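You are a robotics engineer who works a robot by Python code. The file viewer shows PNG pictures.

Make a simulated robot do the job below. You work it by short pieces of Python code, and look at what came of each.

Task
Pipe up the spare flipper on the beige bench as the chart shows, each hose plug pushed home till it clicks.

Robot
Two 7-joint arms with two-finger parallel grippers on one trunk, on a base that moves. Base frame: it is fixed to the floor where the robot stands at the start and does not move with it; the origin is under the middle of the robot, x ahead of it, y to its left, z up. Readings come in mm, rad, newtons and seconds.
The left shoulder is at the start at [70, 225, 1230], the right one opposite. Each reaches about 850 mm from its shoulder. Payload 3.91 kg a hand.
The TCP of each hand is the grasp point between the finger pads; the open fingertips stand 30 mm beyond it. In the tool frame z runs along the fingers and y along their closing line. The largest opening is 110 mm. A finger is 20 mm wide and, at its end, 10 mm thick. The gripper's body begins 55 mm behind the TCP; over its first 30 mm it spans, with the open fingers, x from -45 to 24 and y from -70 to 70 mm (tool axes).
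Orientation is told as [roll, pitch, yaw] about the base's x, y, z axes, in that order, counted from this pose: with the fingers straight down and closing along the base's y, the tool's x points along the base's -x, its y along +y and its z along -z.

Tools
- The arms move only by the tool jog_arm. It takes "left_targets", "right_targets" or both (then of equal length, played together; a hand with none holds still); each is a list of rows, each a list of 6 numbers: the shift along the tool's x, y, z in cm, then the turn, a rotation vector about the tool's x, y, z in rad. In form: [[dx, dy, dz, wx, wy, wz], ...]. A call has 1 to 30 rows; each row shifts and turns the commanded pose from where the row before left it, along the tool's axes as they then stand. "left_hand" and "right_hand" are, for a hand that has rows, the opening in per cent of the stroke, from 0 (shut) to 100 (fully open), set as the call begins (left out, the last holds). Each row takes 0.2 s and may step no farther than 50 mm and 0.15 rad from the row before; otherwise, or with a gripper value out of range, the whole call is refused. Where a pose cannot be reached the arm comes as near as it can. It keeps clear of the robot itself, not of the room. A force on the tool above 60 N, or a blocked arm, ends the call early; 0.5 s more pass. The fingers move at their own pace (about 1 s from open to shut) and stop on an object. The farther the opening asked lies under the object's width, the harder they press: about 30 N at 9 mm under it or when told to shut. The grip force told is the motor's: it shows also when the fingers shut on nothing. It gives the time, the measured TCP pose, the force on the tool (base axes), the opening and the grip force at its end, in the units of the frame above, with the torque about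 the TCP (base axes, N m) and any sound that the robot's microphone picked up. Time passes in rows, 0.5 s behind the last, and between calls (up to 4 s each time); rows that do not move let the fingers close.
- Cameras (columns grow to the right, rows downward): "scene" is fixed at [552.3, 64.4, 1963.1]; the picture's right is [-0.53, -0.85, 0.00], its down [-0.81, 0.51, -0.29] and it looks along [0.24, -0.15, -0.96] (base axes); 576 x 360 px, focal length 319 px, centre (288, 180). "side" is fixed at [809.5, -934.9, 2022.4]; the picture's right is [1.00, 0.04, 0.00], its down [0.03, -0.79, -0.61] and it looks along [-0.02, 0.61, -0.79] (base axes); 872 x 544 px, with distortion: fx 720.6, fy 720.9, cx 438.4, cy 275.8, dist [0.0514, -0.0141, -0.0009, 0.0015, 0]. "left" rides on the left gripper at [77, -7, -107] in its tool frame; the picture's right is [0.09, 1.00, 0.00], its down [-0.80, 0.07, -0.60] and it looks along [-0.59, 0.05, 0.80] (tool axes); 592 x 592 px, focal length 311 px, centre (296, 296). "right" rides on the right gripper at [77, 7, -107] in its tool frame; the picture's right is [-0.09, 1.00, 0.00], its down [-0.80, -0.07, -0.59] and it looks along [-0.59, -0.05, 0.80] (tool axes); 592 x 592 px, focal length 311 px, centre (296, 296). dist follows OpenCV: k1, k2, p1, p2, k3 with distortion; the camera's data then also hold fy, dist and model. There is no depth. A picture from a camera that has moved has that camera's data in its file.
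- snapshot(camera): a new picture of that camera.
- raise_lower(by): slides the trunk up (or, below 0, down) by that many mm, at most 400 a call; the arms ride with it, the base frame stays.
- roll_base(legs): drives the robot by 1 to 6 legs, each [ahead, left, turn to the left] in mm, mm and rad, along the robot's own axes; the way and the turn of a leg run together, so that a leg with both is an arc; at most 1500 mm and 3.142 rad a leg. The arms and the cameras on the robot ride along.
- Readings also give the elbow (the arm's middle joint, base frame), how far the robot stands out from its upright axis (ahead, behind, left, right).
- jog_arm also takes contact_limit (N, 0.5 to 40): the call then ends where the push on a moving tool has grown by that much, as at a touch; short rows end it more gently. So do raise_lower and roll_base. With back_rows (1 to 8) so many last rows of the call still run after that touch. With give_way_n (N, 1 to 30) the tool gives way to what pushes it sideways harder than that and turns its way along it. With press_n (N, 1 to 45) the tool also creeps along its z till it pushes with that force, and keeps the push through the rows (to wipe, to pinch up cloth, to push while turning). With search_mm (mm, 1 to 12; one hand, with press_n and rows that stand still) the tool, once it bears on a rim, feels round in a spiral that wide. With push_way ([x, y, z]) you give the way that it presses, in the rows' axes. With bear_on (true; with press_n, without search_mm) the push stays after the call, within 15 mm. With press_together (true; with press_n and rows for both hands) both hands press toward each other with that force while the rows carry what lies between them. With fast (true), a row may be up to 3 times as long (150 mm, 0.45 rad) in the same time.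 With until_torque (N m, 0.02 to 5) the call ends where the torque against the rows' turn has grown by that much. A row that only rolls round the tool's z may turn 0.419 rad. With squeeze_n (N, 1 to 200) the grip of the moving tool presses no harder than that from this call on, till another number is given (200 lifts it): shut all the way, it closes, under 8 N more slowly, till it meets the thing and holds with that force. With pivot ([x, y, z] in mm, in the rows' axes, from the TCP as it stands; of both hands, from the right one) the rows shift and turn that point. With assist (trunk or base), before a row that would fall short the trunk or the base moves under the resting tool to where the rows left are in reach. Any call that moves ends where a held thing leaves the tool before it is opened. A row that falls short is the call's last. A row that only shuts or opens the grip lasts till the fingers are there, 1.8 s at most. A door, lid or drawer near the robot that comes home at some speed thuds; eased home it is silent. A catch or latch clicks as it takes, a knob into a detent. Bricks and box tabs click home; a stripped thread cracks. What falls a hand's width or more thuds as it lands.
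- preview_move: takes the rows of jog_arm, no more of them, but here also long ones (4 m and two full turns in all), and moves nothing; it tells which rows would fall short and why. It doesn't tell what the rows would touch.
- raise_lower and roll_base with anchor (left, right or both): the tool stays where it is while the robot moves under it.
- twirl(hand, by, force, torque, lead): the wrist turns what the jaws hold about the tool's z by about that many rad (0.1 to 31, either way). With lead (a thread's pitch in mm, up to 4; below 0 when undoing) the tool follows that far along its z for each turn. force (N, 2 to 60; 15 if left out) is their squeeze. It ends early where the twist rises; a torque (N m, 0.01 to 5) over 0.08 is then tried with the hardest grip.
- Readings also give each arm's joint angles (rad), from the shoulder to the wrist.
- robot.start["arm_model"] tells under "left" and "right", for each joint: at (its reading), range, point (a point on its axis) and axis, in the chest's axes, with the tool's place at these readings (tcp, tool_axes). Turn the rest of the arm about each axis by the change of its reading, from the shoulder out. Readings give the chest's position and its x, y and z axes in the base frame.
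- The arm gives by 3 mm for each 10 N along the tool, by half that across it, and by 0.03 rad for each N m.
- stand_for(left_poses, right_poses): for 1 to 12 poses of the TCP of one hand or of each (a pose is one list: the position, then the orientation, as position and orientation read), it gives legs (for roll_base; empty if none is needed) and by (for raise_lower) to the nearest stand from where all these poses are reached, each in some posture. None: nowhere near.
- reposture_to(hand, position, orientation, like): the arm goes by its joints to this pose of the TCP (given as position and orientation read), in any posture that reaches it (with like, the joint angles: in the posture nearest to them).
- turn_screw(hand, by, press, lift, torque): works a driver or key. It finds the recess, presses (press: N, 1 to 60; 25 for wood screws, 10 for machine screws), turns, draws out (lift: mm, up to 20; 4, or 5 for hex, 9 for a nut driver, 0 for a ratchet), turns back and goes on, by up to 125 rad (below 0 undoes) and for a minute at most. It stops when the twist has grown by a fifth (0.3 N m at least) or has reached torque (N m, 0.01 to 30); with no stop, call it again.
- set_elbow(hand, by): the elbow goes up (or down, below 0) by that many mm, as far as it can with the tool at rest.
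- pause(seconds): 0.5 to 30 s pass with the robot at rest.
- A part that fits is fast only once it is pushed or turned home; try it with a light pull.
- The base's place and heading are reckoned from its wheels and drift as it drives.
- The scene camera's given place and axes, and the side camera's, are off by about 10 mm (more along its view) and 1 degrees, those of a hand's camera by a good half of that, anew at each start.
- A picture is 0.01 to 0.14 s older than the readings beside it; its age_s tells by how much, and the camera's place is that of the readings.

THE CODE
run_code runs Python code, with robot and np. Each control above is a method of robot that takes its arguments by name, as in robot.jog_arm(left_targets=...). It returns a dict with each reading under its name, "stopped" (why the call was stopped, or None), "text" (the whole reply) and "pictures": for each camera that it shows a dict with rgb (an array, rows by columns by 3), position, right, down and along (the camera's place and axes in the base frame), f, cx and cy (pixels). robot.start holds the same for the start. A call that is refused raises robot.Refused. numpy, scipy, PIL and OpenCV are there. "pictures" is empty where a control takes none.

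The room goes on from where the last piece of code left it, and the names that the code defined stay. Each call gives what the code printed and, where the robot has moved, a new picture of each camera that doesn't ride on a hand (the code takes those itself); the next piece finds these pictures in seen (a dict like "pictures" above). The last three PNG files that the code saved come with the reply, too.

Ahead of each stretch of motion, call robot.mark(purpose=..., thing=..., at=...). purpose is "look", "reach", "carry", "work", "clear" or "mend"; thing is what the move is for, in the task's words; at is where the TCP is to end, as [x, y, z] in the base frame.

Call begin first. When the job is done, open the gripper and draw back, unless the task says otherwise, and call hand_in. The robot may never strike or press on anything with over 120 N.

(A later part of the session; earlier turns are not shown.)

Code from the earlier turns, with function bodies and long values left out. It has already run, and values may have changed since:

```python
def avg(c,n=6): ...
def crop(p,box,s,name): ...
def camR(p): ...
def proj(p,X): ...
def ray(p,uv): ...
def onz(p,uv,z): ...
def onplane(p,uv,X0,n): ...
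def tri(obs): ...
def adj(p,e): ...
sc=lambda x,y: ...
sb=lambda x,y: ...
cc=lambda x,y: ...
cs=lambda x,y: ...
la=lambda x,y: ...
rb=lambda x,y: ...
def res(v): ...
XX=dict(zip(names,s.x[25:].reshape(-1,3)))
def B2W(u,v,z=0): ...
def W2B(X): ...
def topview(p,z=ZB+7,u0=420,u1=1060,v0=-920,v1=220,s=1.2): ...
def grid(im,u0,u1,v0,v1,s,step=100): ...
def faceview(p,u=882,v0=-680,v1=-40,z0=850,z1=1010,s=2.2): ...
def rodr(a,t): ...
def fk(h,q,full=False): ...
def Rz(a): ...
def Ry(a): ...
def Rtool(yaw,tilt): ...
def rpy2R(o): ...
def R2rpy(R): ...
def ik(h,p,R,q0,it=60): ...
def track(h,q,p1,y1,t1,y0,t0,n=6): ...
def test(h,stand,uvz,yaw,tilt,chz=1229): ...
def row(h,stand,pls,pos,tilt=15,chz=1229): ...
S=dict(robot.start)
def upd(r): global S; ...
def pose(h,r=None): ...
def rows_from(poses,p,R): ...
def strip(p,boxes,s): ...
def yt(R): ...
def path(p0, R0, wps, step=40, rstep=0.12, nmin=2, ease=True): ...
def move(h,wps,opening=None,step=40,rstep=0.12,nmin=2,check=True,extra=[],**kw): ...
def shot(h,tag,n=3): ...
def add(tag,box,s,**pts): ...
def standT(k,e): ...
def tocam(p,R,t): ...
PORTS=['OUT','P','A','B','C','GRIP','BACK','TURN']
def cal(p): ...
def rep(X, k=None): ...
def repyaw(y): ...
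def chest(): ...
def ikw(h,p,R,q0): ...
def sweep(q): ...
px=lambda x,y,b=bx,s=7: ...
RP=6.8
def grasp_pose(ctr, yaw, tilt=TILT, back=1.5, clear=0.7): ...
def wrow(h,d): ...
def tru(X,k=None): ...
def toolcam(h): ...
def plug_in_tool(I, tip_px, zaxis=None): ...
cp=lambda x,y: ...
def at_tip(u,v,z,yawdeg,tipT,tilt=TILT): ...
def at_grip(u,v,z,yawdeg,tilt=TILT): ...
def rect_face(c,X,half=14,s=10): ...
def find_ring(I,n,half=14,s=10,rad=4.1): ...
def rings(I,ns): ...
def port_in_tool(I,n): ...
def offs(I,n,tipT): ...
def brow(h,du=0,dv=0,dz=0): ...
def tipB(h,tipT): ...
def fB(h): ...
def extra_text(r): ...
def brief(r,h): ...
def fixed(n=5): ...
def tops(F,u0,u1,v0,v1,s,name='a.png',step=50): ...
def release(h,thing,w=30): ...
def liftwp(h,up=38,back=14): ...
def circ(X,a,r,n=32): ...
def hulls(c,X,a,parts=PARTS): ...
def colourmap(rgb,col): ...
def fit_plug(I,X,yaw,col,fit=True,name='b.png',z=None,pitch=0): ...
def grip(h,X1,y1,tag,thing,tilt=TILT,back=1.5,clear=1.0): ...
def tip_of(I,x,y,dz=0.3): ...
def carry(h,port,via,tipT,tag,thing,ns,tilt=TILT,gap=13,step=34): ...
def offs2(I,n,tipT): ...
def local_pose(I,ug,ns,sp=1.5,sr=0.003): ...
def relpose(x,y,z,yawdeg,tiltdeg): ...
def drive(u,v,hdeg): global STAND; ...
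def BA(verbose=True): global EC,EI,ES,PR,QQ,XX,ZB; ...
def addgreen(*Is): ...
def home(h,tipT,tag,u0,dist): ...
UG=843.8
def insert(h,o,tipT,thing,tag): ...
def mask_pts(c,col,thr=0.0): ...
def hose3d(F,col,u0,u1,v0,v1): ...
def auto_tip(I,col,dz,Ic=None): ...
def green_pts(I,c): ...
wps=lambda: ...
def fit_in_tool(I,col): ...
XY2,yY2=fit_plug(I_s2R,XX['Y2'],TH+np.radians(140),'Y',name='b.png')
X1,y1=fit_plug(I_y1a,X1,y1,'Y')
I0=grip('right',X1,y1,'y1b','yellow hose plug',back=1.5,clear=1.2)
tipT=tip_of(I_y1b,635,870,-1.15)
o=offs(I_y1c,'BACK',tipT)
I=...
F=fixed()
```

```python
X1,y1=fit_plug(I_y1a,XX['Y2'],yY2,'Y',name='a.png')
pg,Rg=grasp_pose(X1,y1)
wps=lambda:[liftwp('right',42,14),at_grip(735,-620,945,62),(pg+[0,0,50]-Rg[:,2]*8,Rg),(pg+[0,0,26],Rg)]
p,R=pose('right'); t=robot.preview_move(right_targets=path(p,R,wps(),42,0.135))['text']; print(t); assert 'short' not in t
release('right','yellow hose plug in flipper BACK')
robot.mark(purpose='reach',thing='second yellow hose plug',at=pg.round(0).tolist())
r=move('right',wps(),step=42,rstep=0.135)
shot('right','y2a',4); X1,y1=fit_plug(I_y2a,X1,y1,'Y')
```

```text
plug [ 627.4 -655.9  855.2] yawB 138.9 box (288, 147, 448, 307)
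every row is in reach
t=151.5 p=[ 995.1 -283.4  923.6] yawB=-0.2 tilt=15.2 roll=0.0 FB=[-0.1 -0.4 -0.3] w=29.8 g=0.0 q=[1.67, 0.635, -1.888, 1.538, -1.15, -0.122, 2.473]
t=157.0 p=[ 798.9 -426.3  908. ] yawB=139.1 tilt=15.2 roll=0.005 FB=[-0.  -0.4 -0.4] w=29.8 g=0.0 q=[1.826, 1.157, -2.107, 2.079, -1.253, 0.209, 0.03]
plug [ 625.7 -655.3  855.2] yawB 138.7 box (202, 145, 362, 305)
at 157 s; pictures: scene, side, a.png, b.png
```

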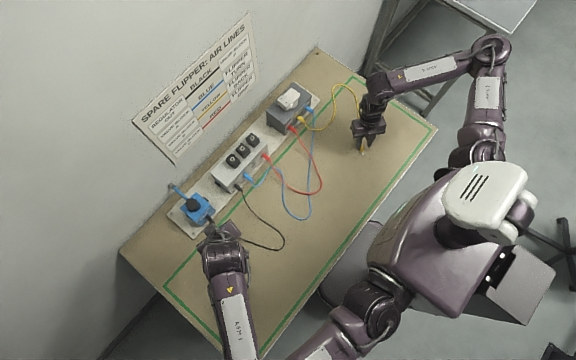

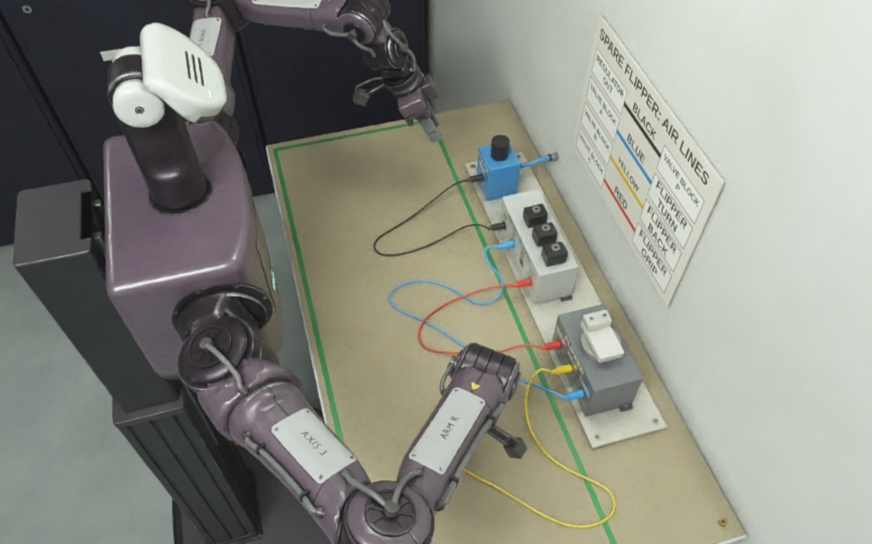

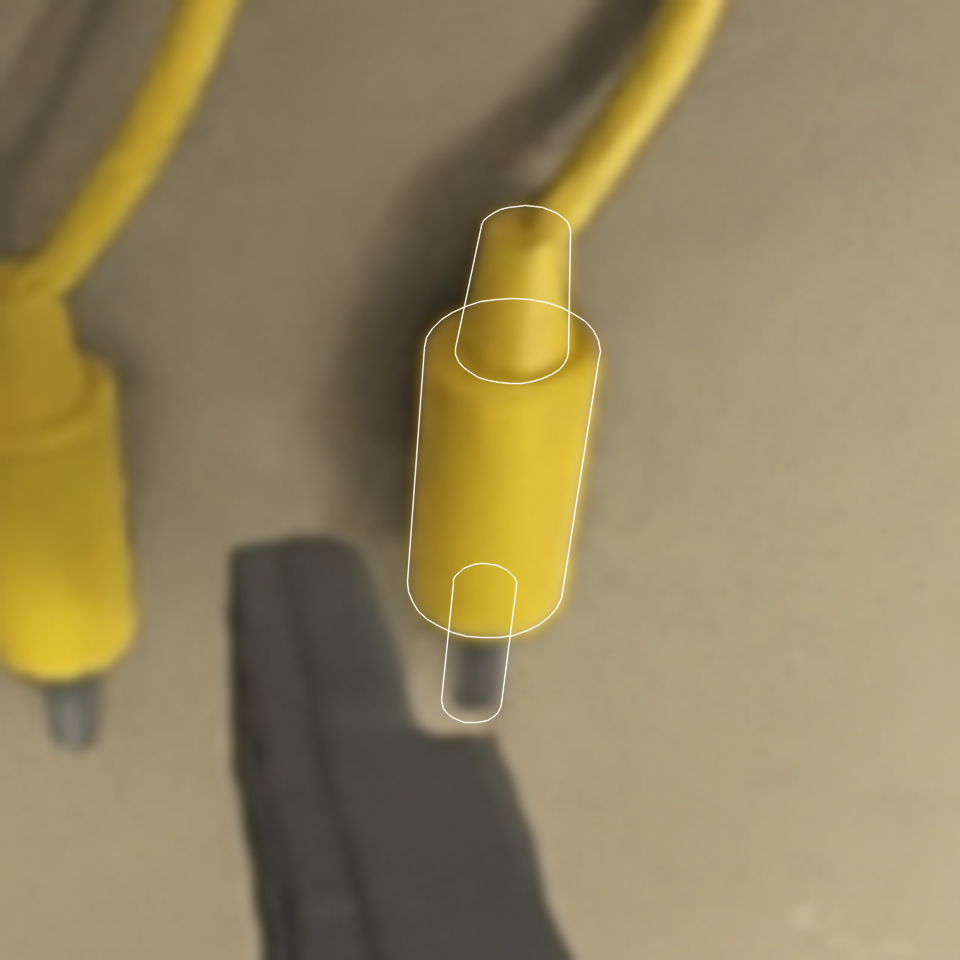

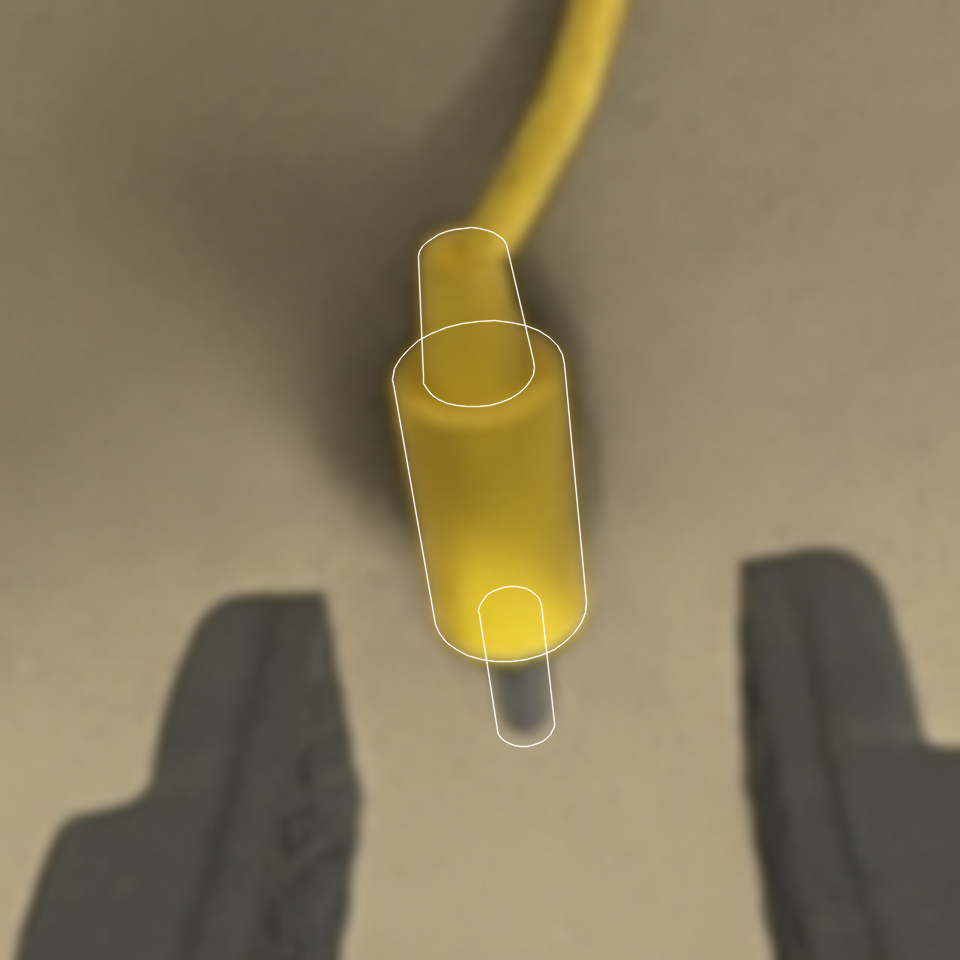

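```python
I0=grip('right',X1,y1,'y2b','second yellow hose plug',back=1.0,clear=1.4); crop(I0,(206,180,386,350),7,'g.png')
assert 11.5<S['right_width']<14
Fz=fB('right')[2]
tipT=auto_tip(I0,'Y',-0.8); print(tipT); assert -34<tipT[0]<-22
I=carry('right','B',[at_grip(622,-645,892,133),at_grip(640,-520,935,92),at_grip(725,-380,945,38),at_grip(803,-338,930,5),at_grip(833,-336,911,0)],tipT,'y2c','yellow hose plug to valve block B',['B'],gap=11,step=36)
addgreen(I); local_pose(I,UG,PORTS); o=offs(I,'B',tipT); print(o)
crop(I0,(206,180,386,350),7,'c.png')
```

```text
t=158.3 p=[ 800.5 -422.8  881.8] yawB=138.5 tilt=15.4 roll=-0.003 FB=[ 0.5 -0.4  1.2] w=29.8 g=0.4 q=[1.756, 1.131, -2.122, 2.039, -1.183, 0.166, 0.017]
t=159.0 p=[ 801.  -422.5  881.8] yawB=138.6 tilt=14.7 roll=0.001 FB=[0.5 0.2 1.4] w=12.5 g=29.5 q=[1.758, 1.129, -2.122, 2.042, -1.185, 0.157, 0.023]
wanted [ 800.106 -423.821  881.404] mean z 881.8
front 805 tip px 632 860
[-28.672  -0.711  34.211]
t=164.4 p=[895.9 -52.8 923.7] yawB=0.2 tilt=15.0 roll=0.004 FB=[0.3 0.1 0.7] w=12.5 g=29.8 q=[1.613, -0.056, -1.822, 1.161, -1.258, -0.106, 2.798]
B [297.9 316.5] 0.91 [ 0.  -1.8 -1.1]
y2c 24; n 24 cam shift [0.04 1.6  0.93] rot [-0.     0.001  0.001] cost 1.1
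port in tool [-41.387  -0.886  38.055] normal [-0.966 -0.001  0.257]
[13.276 -0.162 -0.444]
at 164 s; pictures: scene, side, b.png, a.png, c.png
```

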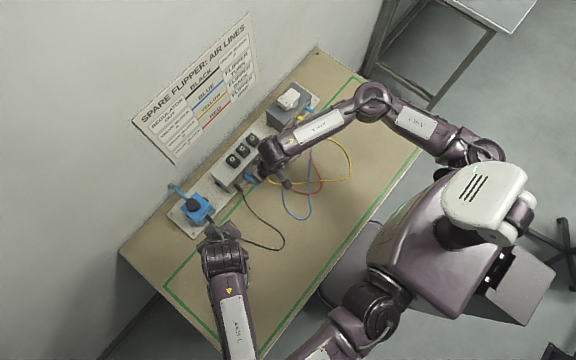

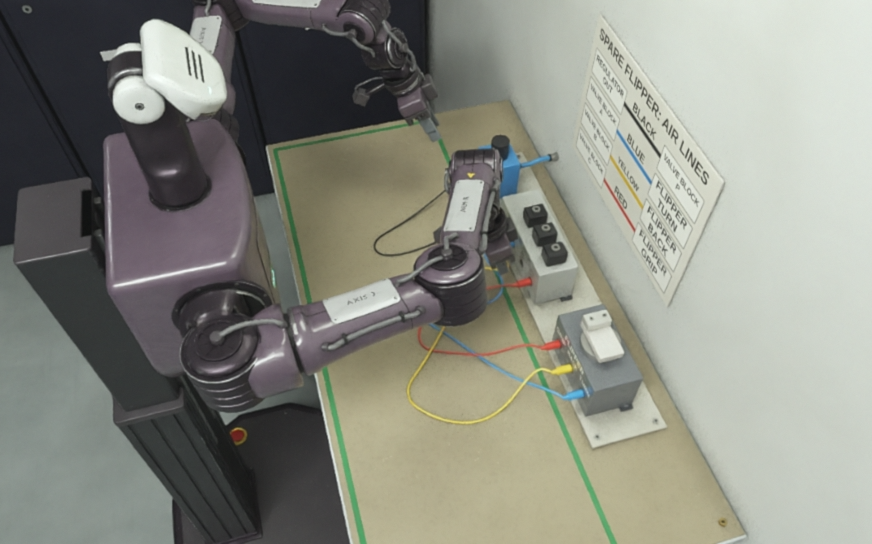

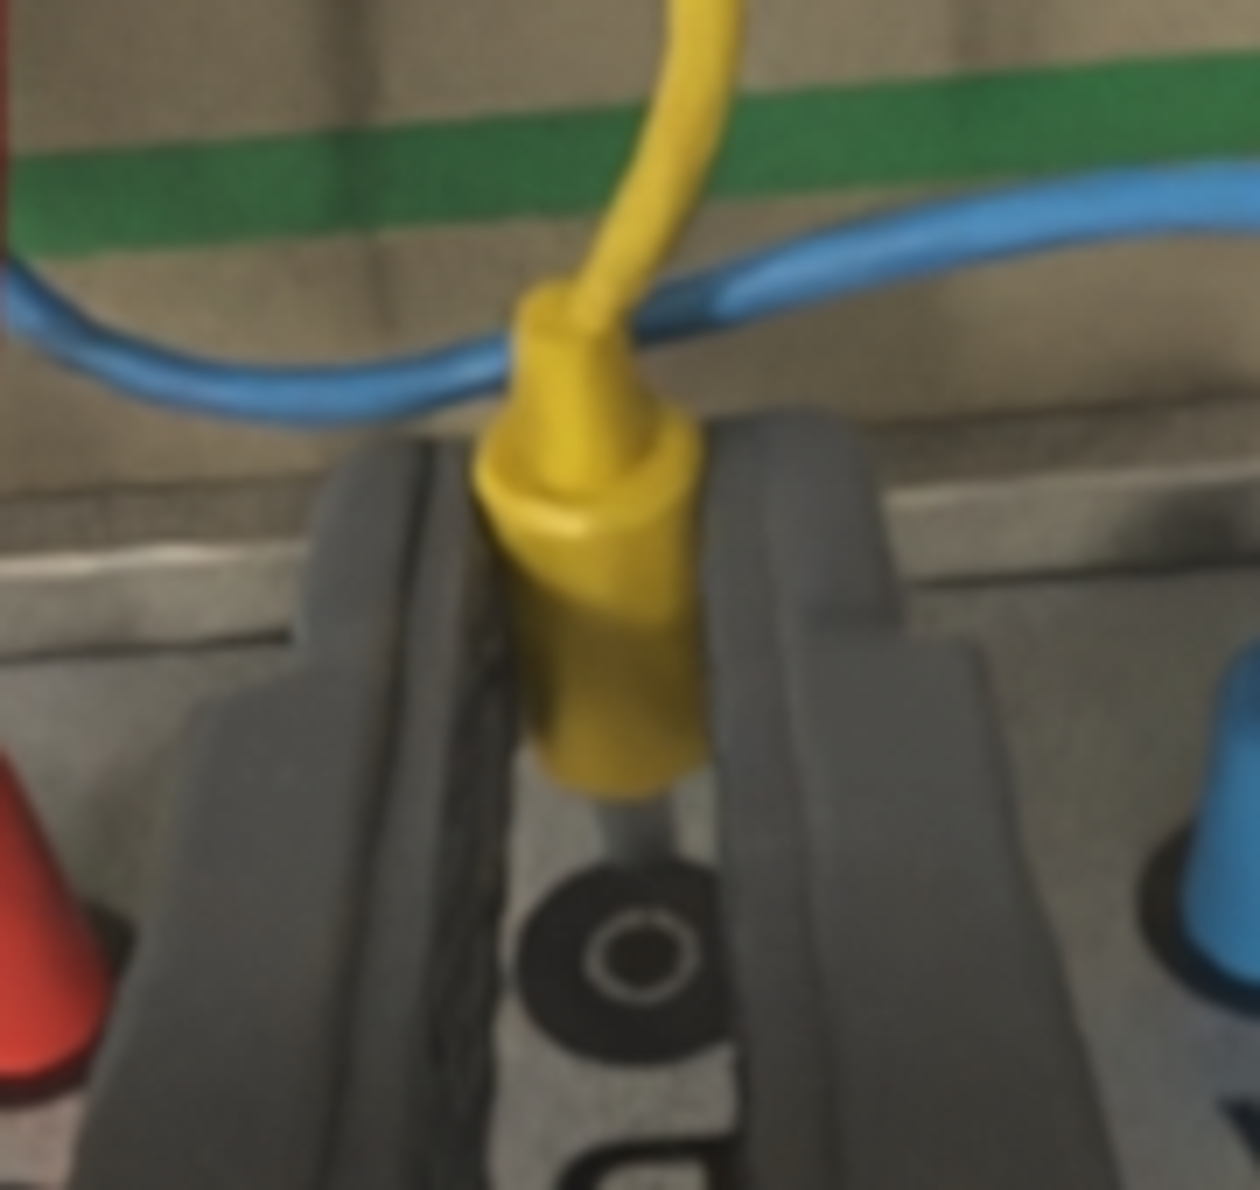

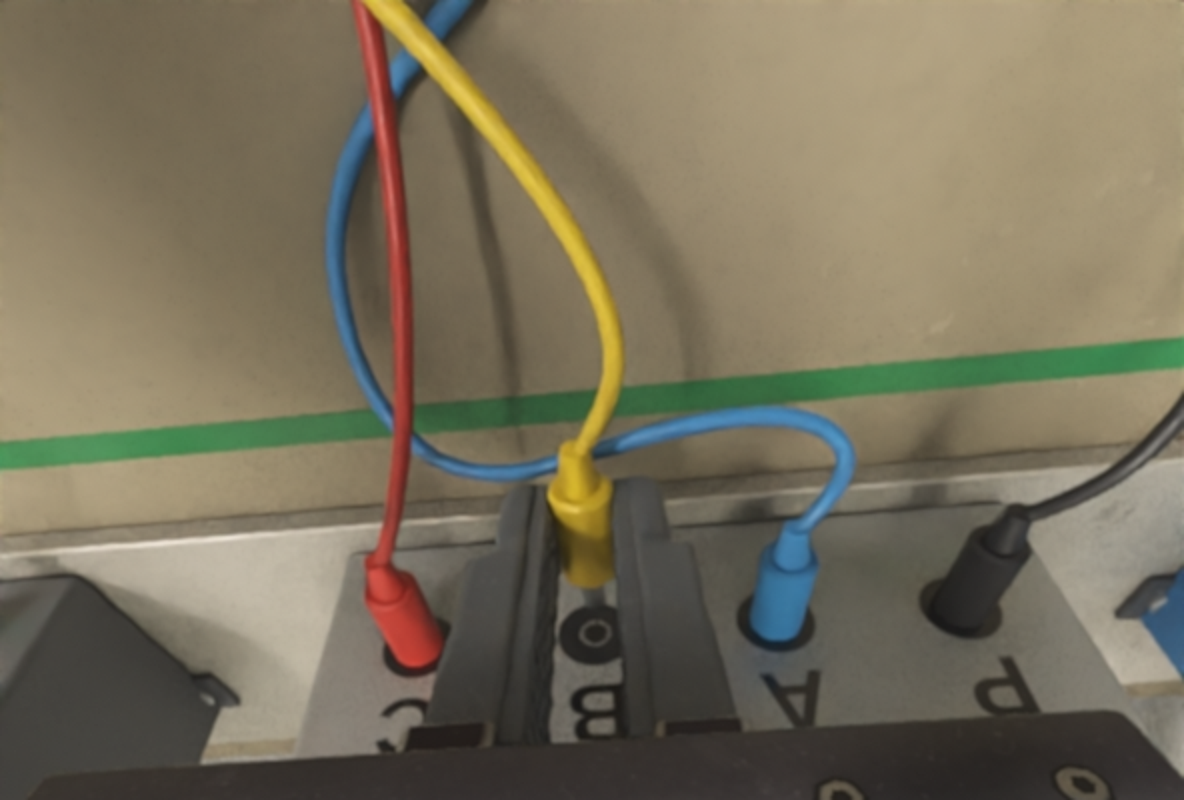

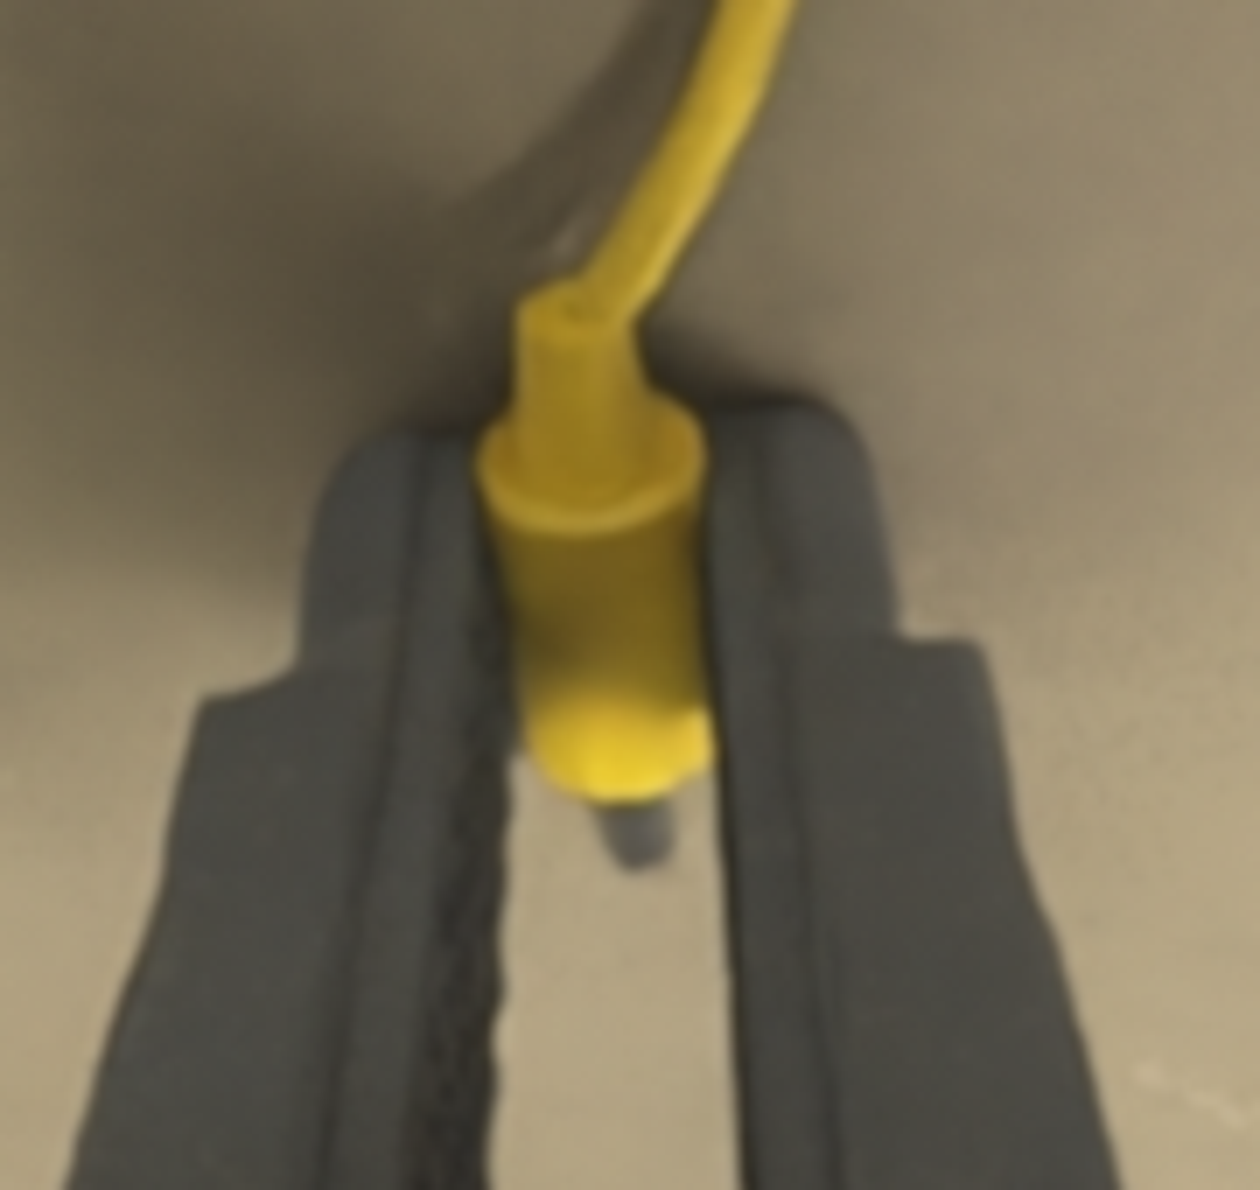

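```python
print(insert('right',np.array([14.0,-0.5,-0.2]),tipT,'yellow hose plug into valve block B','y2d'))
```

```text
t=166.1 p=[915.2 -46.4 925.7] yawB=0.1 tilt=14.9 roll=0.002 FB=[-4.9 -1.2  3.5] w=12.5 g=30.2 q=[1.607, -0.096, -1.836, 1.035, -1.246, -0.068, 2.719]
depth 6.306609395331634 [20.307  0.132  1.965]
t=167.8 p=[921.8 -45.6 923.7] yawB=0.3 tilt=13.7 roll=-0.001 FB=[-22.4  -3.8   4.3] w=12.5 g=29.8 q=[1.599, -0.138, -1.847, 0.929, -1.25, -0.023, 2.656]
  >> heard: snap
depth 12.28967663688195
t=169.0 p=[921.1 -45.1 924.8] yawB=-0.0 tilt=15.2 roll=0.005 FB=[6.1 0.6 2.2] w=12.4 g=30.4 q=[1.62, -0.099, -1.859, 1.03, -1.223, -0.054, 2.723]
after pull: depth 12.473942773109457
True
at 169 s; pictures: scene, side, b.png
```

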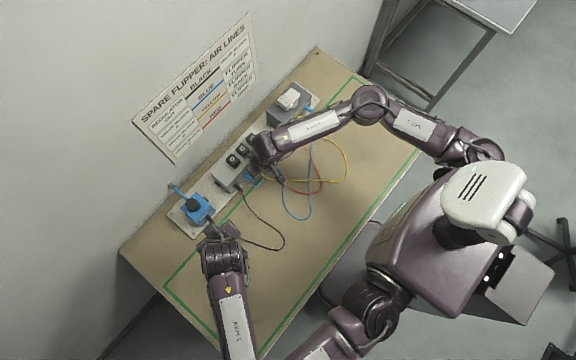

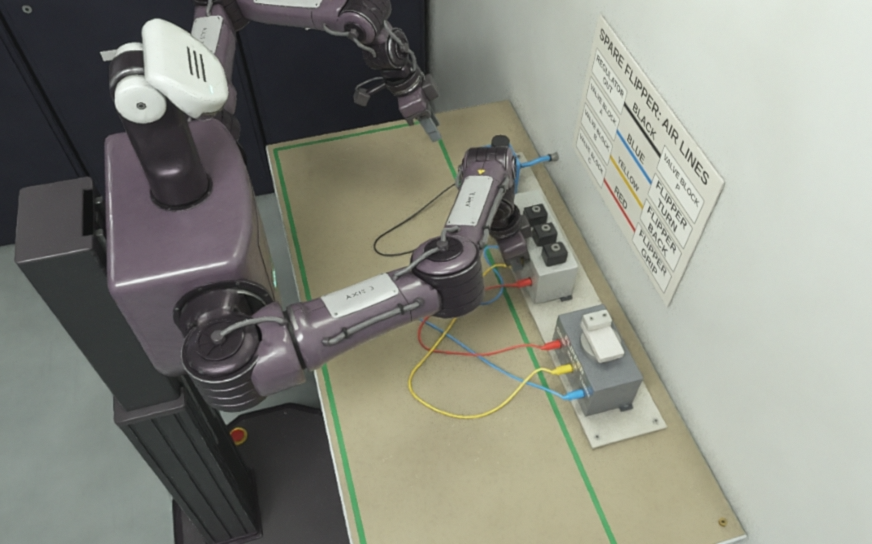

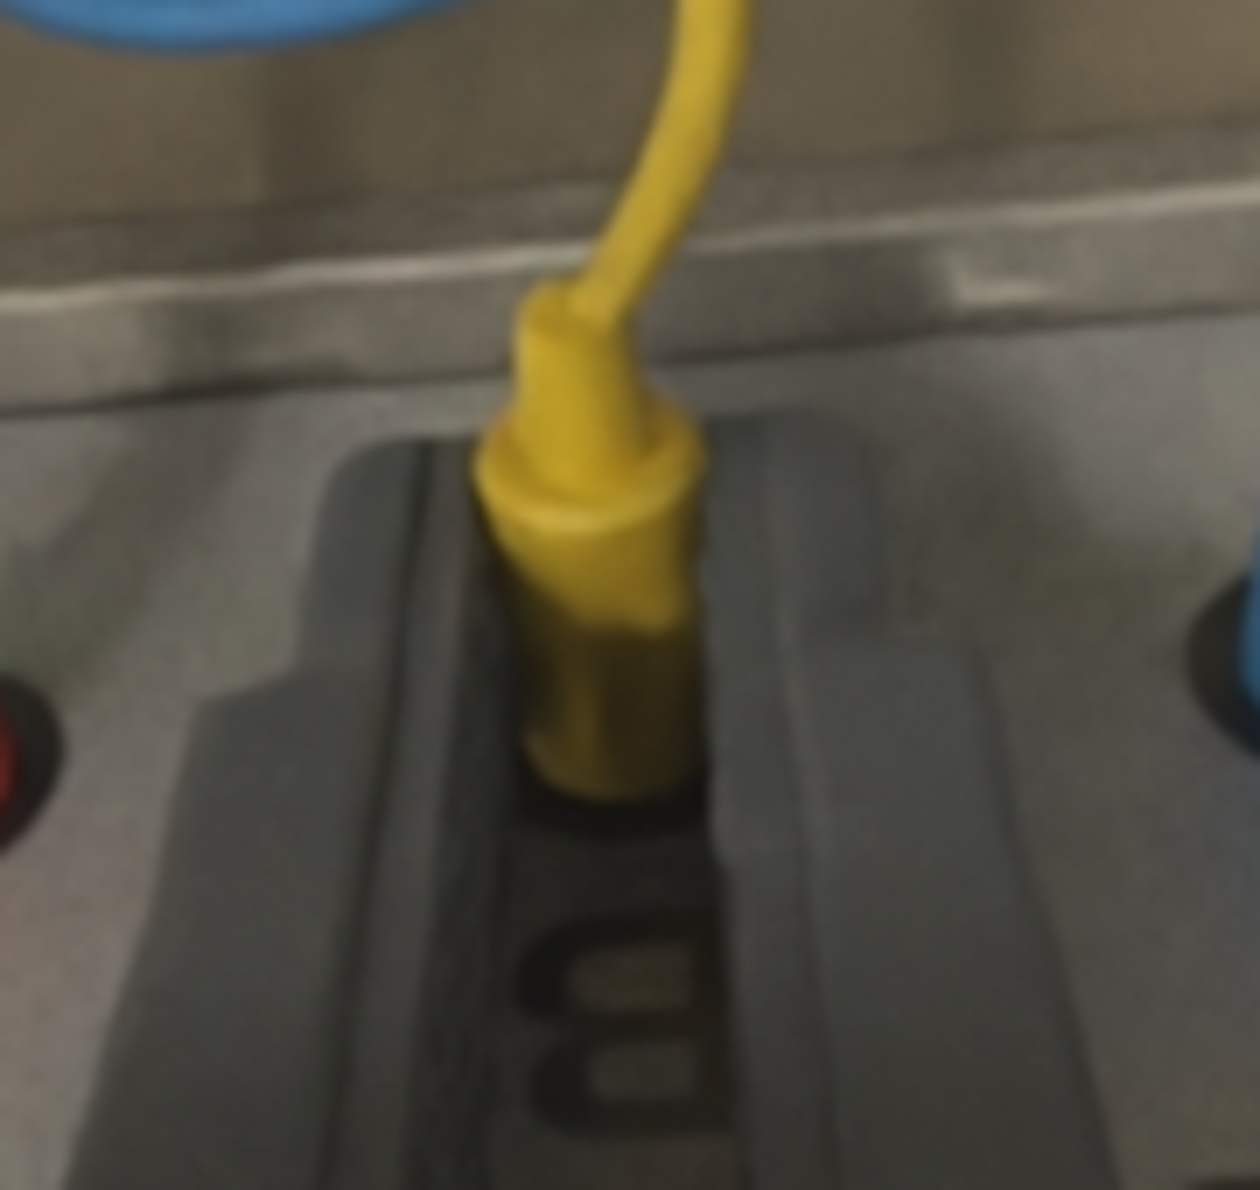

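```python
release('right','yellow hose plug in valve block B')
P_,R_=relpose(470,-70,1085,0,24)
robot.mark(purpose='clear',thing='hoses and flipper',at=P_.round(0).tolist())
r=move('right',[liftwp('right',44,14),at_grip(815,-370,1000,0,np.radians(18)),(P_,R_)],step=38)
shot('right','fR',8); shot('left','fL',8)
crop(I_fR,(0,120,592,330),2.6,'a.png'); crop(I_fL,(0,120,420,330),3.4,'b.png')
F=fixed(); crop(F['side'],(360,120,680,460),3.6,'c.png')
print(S['left_width'],S['right_width'],S['left_position'],S['right_position'])
```

```text
t=171.3 p=[919.1 -46.5 923.2] yawB=0.1 tilt=15.2 roll=0.003 FB=[0.2 0.2 0.4] w=29.7 g=0.1 q=[1.618, -0.099, -1.859, 1.028, -1.225, -0.052, 2.719]
PREVIEW right hand would fall short: row 6, 7, 8 (row 6: joint 5, 7 at its end (1 is at the shoulder); short by 6.0 mm and 0.017 rad; another posture of the arm reaches the last pose; with assist the robot looks for a place from which the rows are in reach)
Traceback (most recent call last):
  File "code72", line 5, in <module>
    r=move('right',[liftwp('right',44,14),at_grip(815,-370,1000,0,np.radians(18)),(P_,R_)],step=38)
  File "code11", line 34, in move
    if 'would fall short' in t: print('PREVIEW',t); raise RuntimeError('short')
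                                                    ^^^^^^^^^^^^^^^^^^^^^^^^^^^
RuntimeError: short
at 171 s; pictures: scene, side
```

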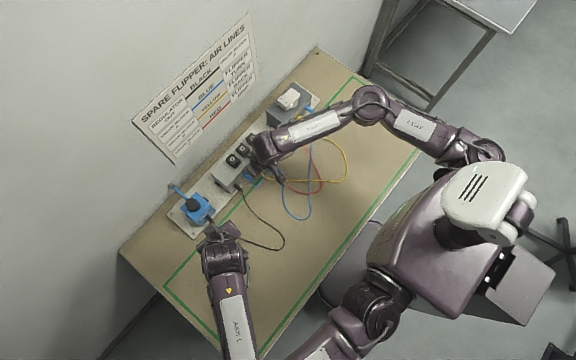

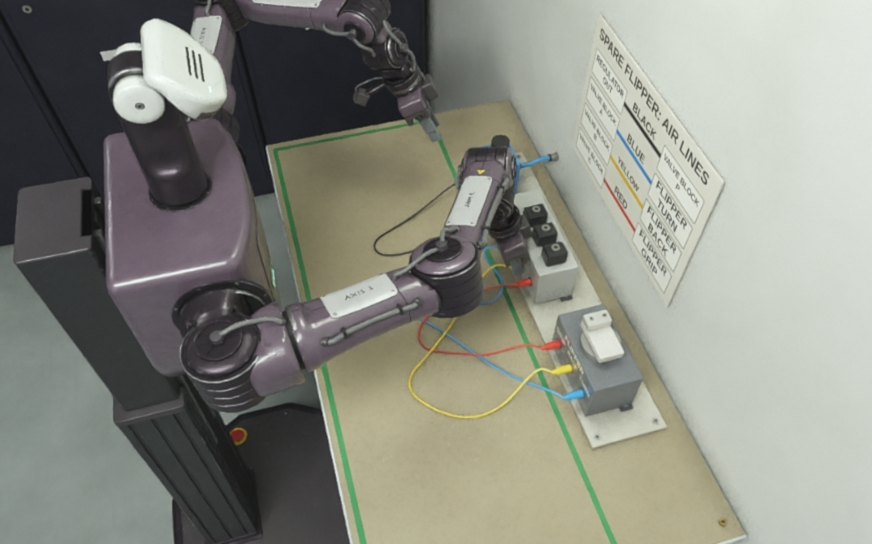

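```python
P_,R_=relpose(475,-110,1075,15,22)
robot.mark(purpose='clear',thing='hoses and flipper',at=P_.round(0).tolist())
r=move('right',[liftwp('right',44,14),at_grip(815,-380,995,6,np.radians(17)),(P_,R_)],step=38)
shot('right','fR',8); shot('left','fL',8)
crop(I_fR,(0,80,592,330),2.4,'a.png'); crop(I_fL,(0,120,420,330),3.4,'b.png')
F=fixed(); crop(F['side'],(360,120,680,460),3.6,'c.png')
print(S['left_width'],S['right_width'],S['left_position'],S['right_position'])
```

```text
t=173.9 p=[ 870.1 -250.6 1074.7] yawB=14.9 tilt=21.7 roll=0.006 FB=[0.2 1.2 0.3] w=29.7 g=0.0 q=[2.089, 0.719, -1.84, 2.105, -1.267, 0.03, 2.705]
29.4 29.7 [751.0, 172.3, 1068.7] [870.1, -250.6, 1074.7]
at 174 s; pictures: scene, side, a.png, b.png, c.png
```

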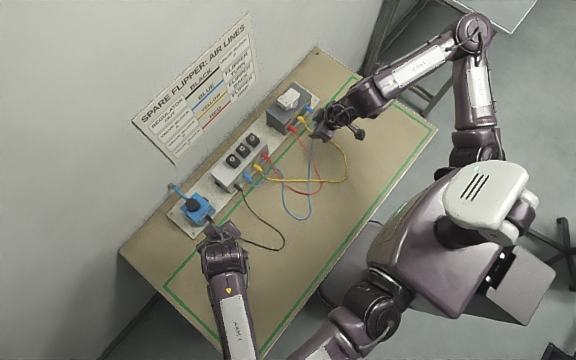

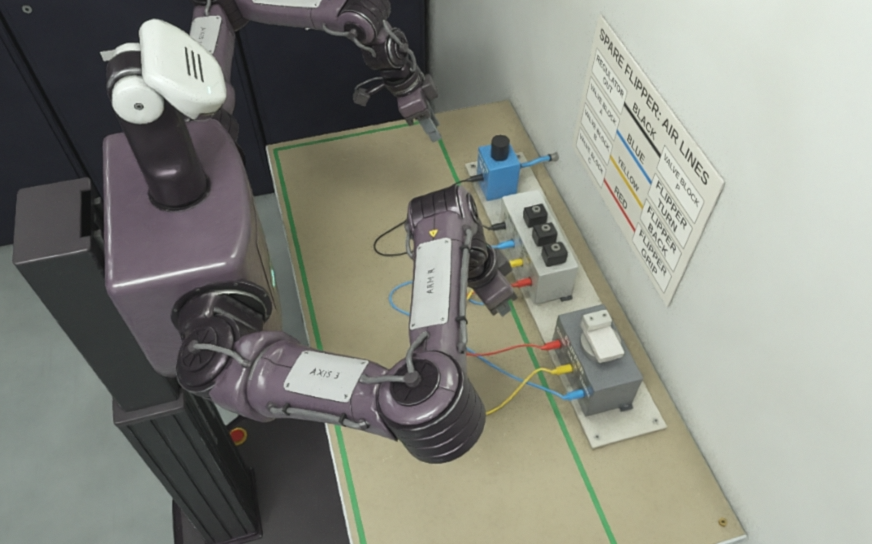

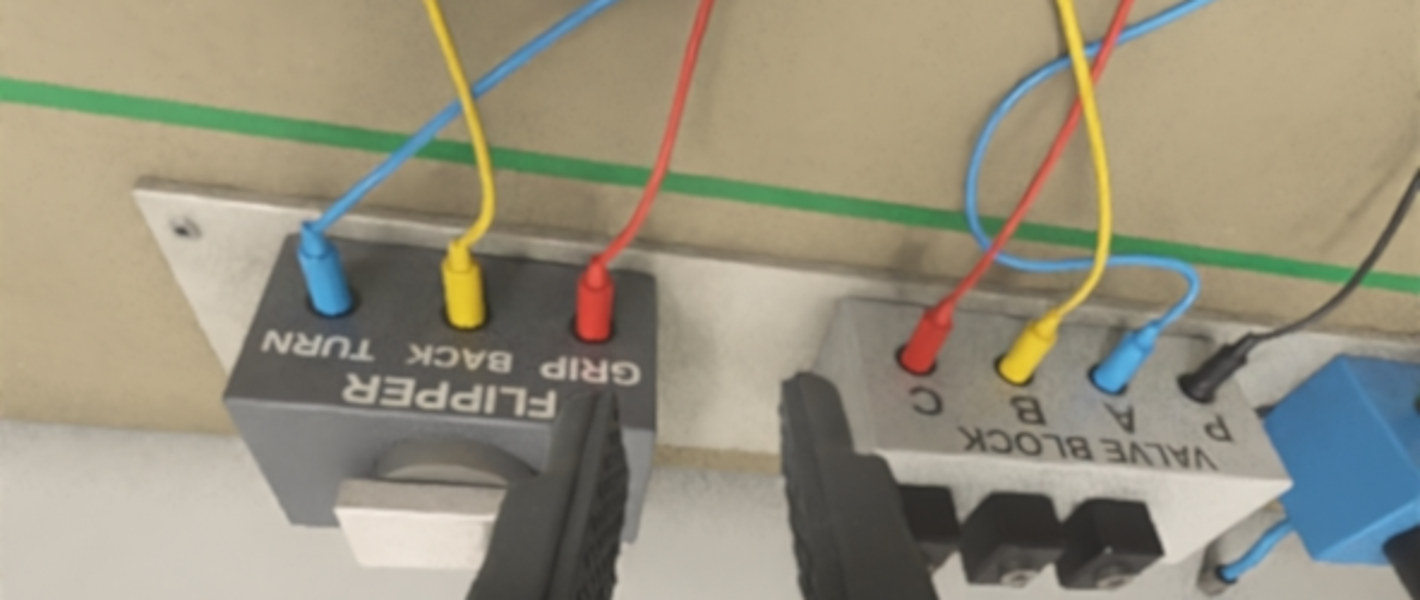

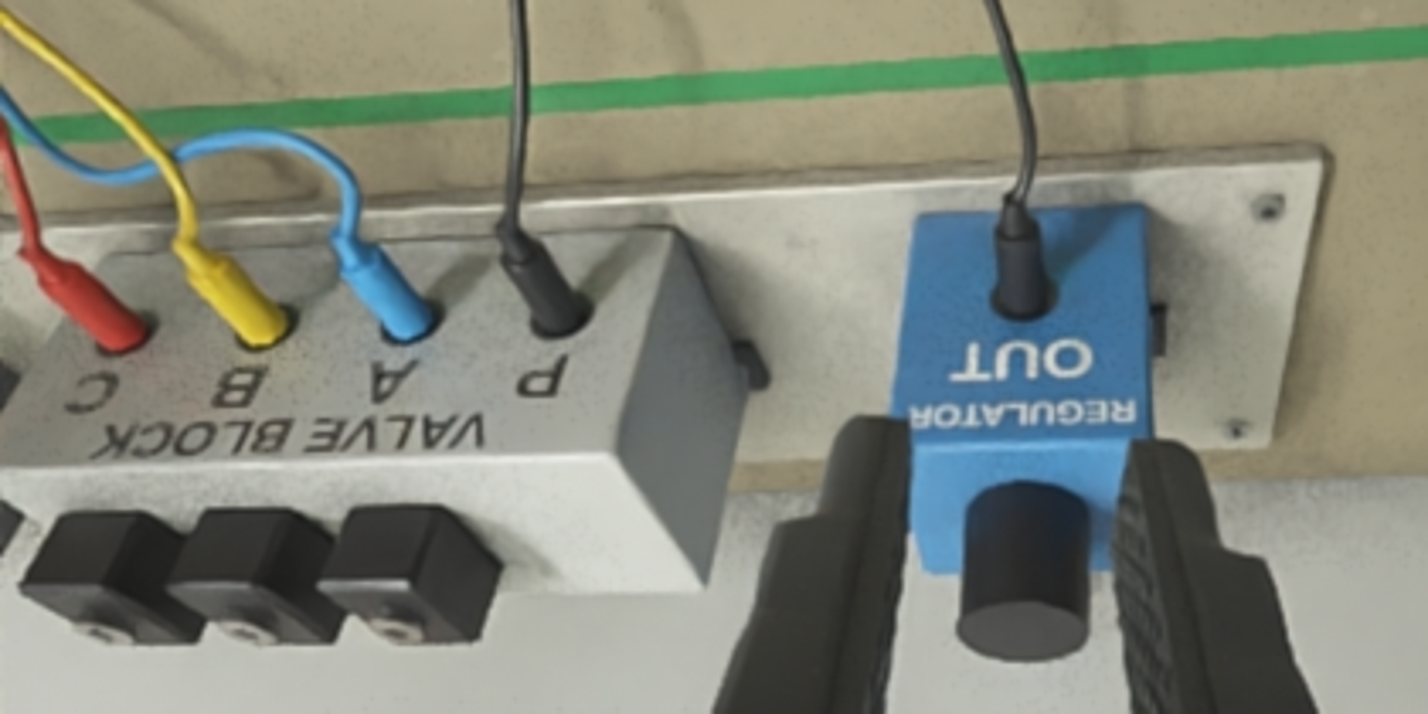

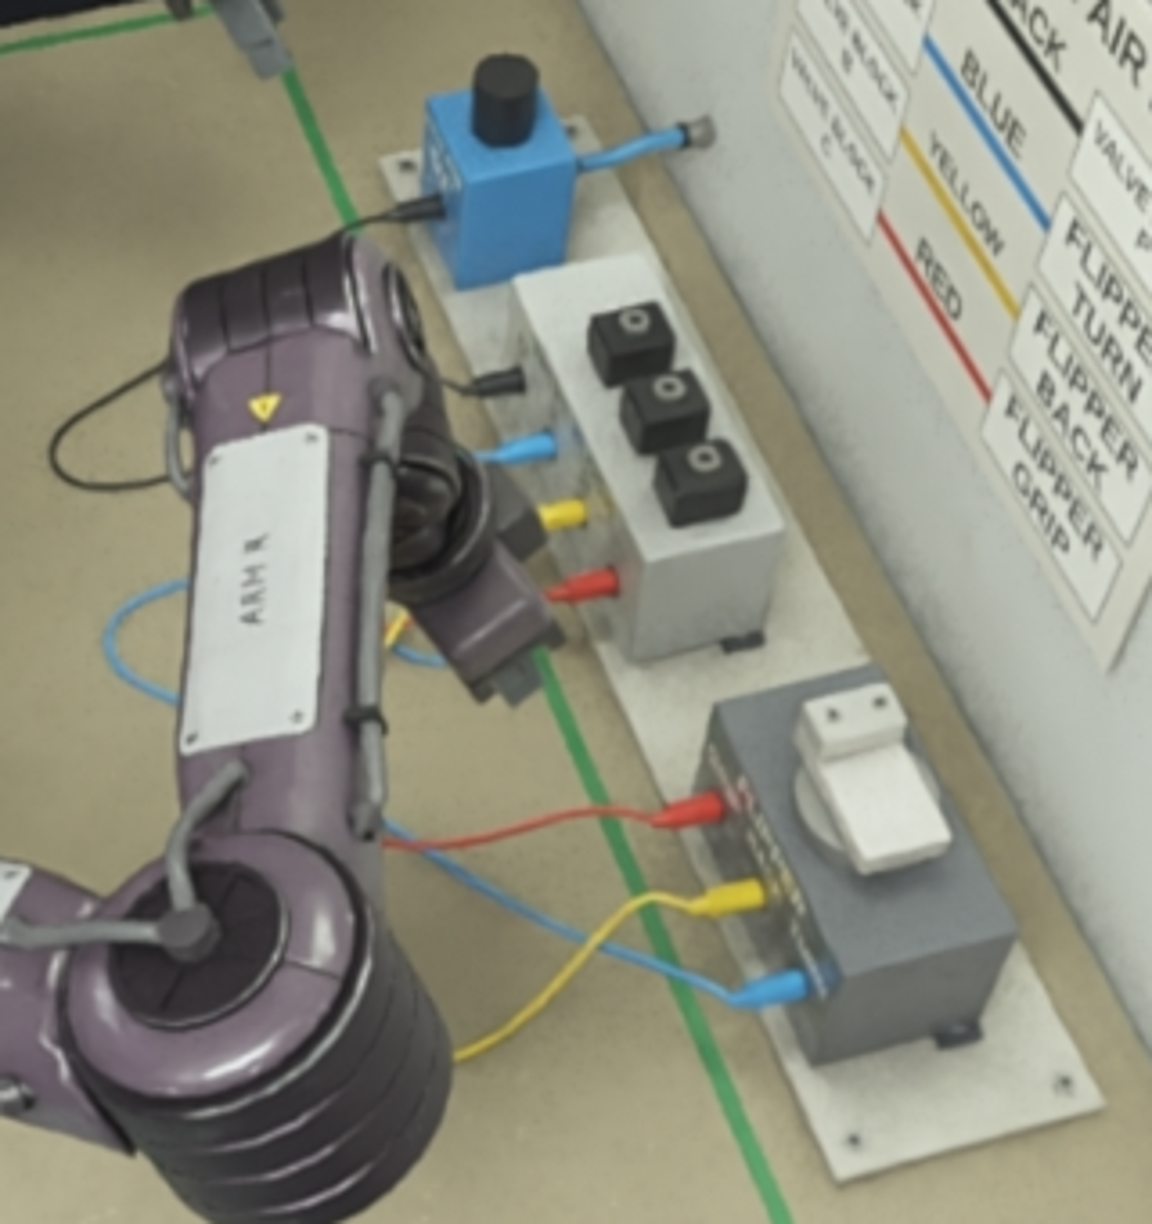

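Request:
hand_in()

```text
Handed in.
```

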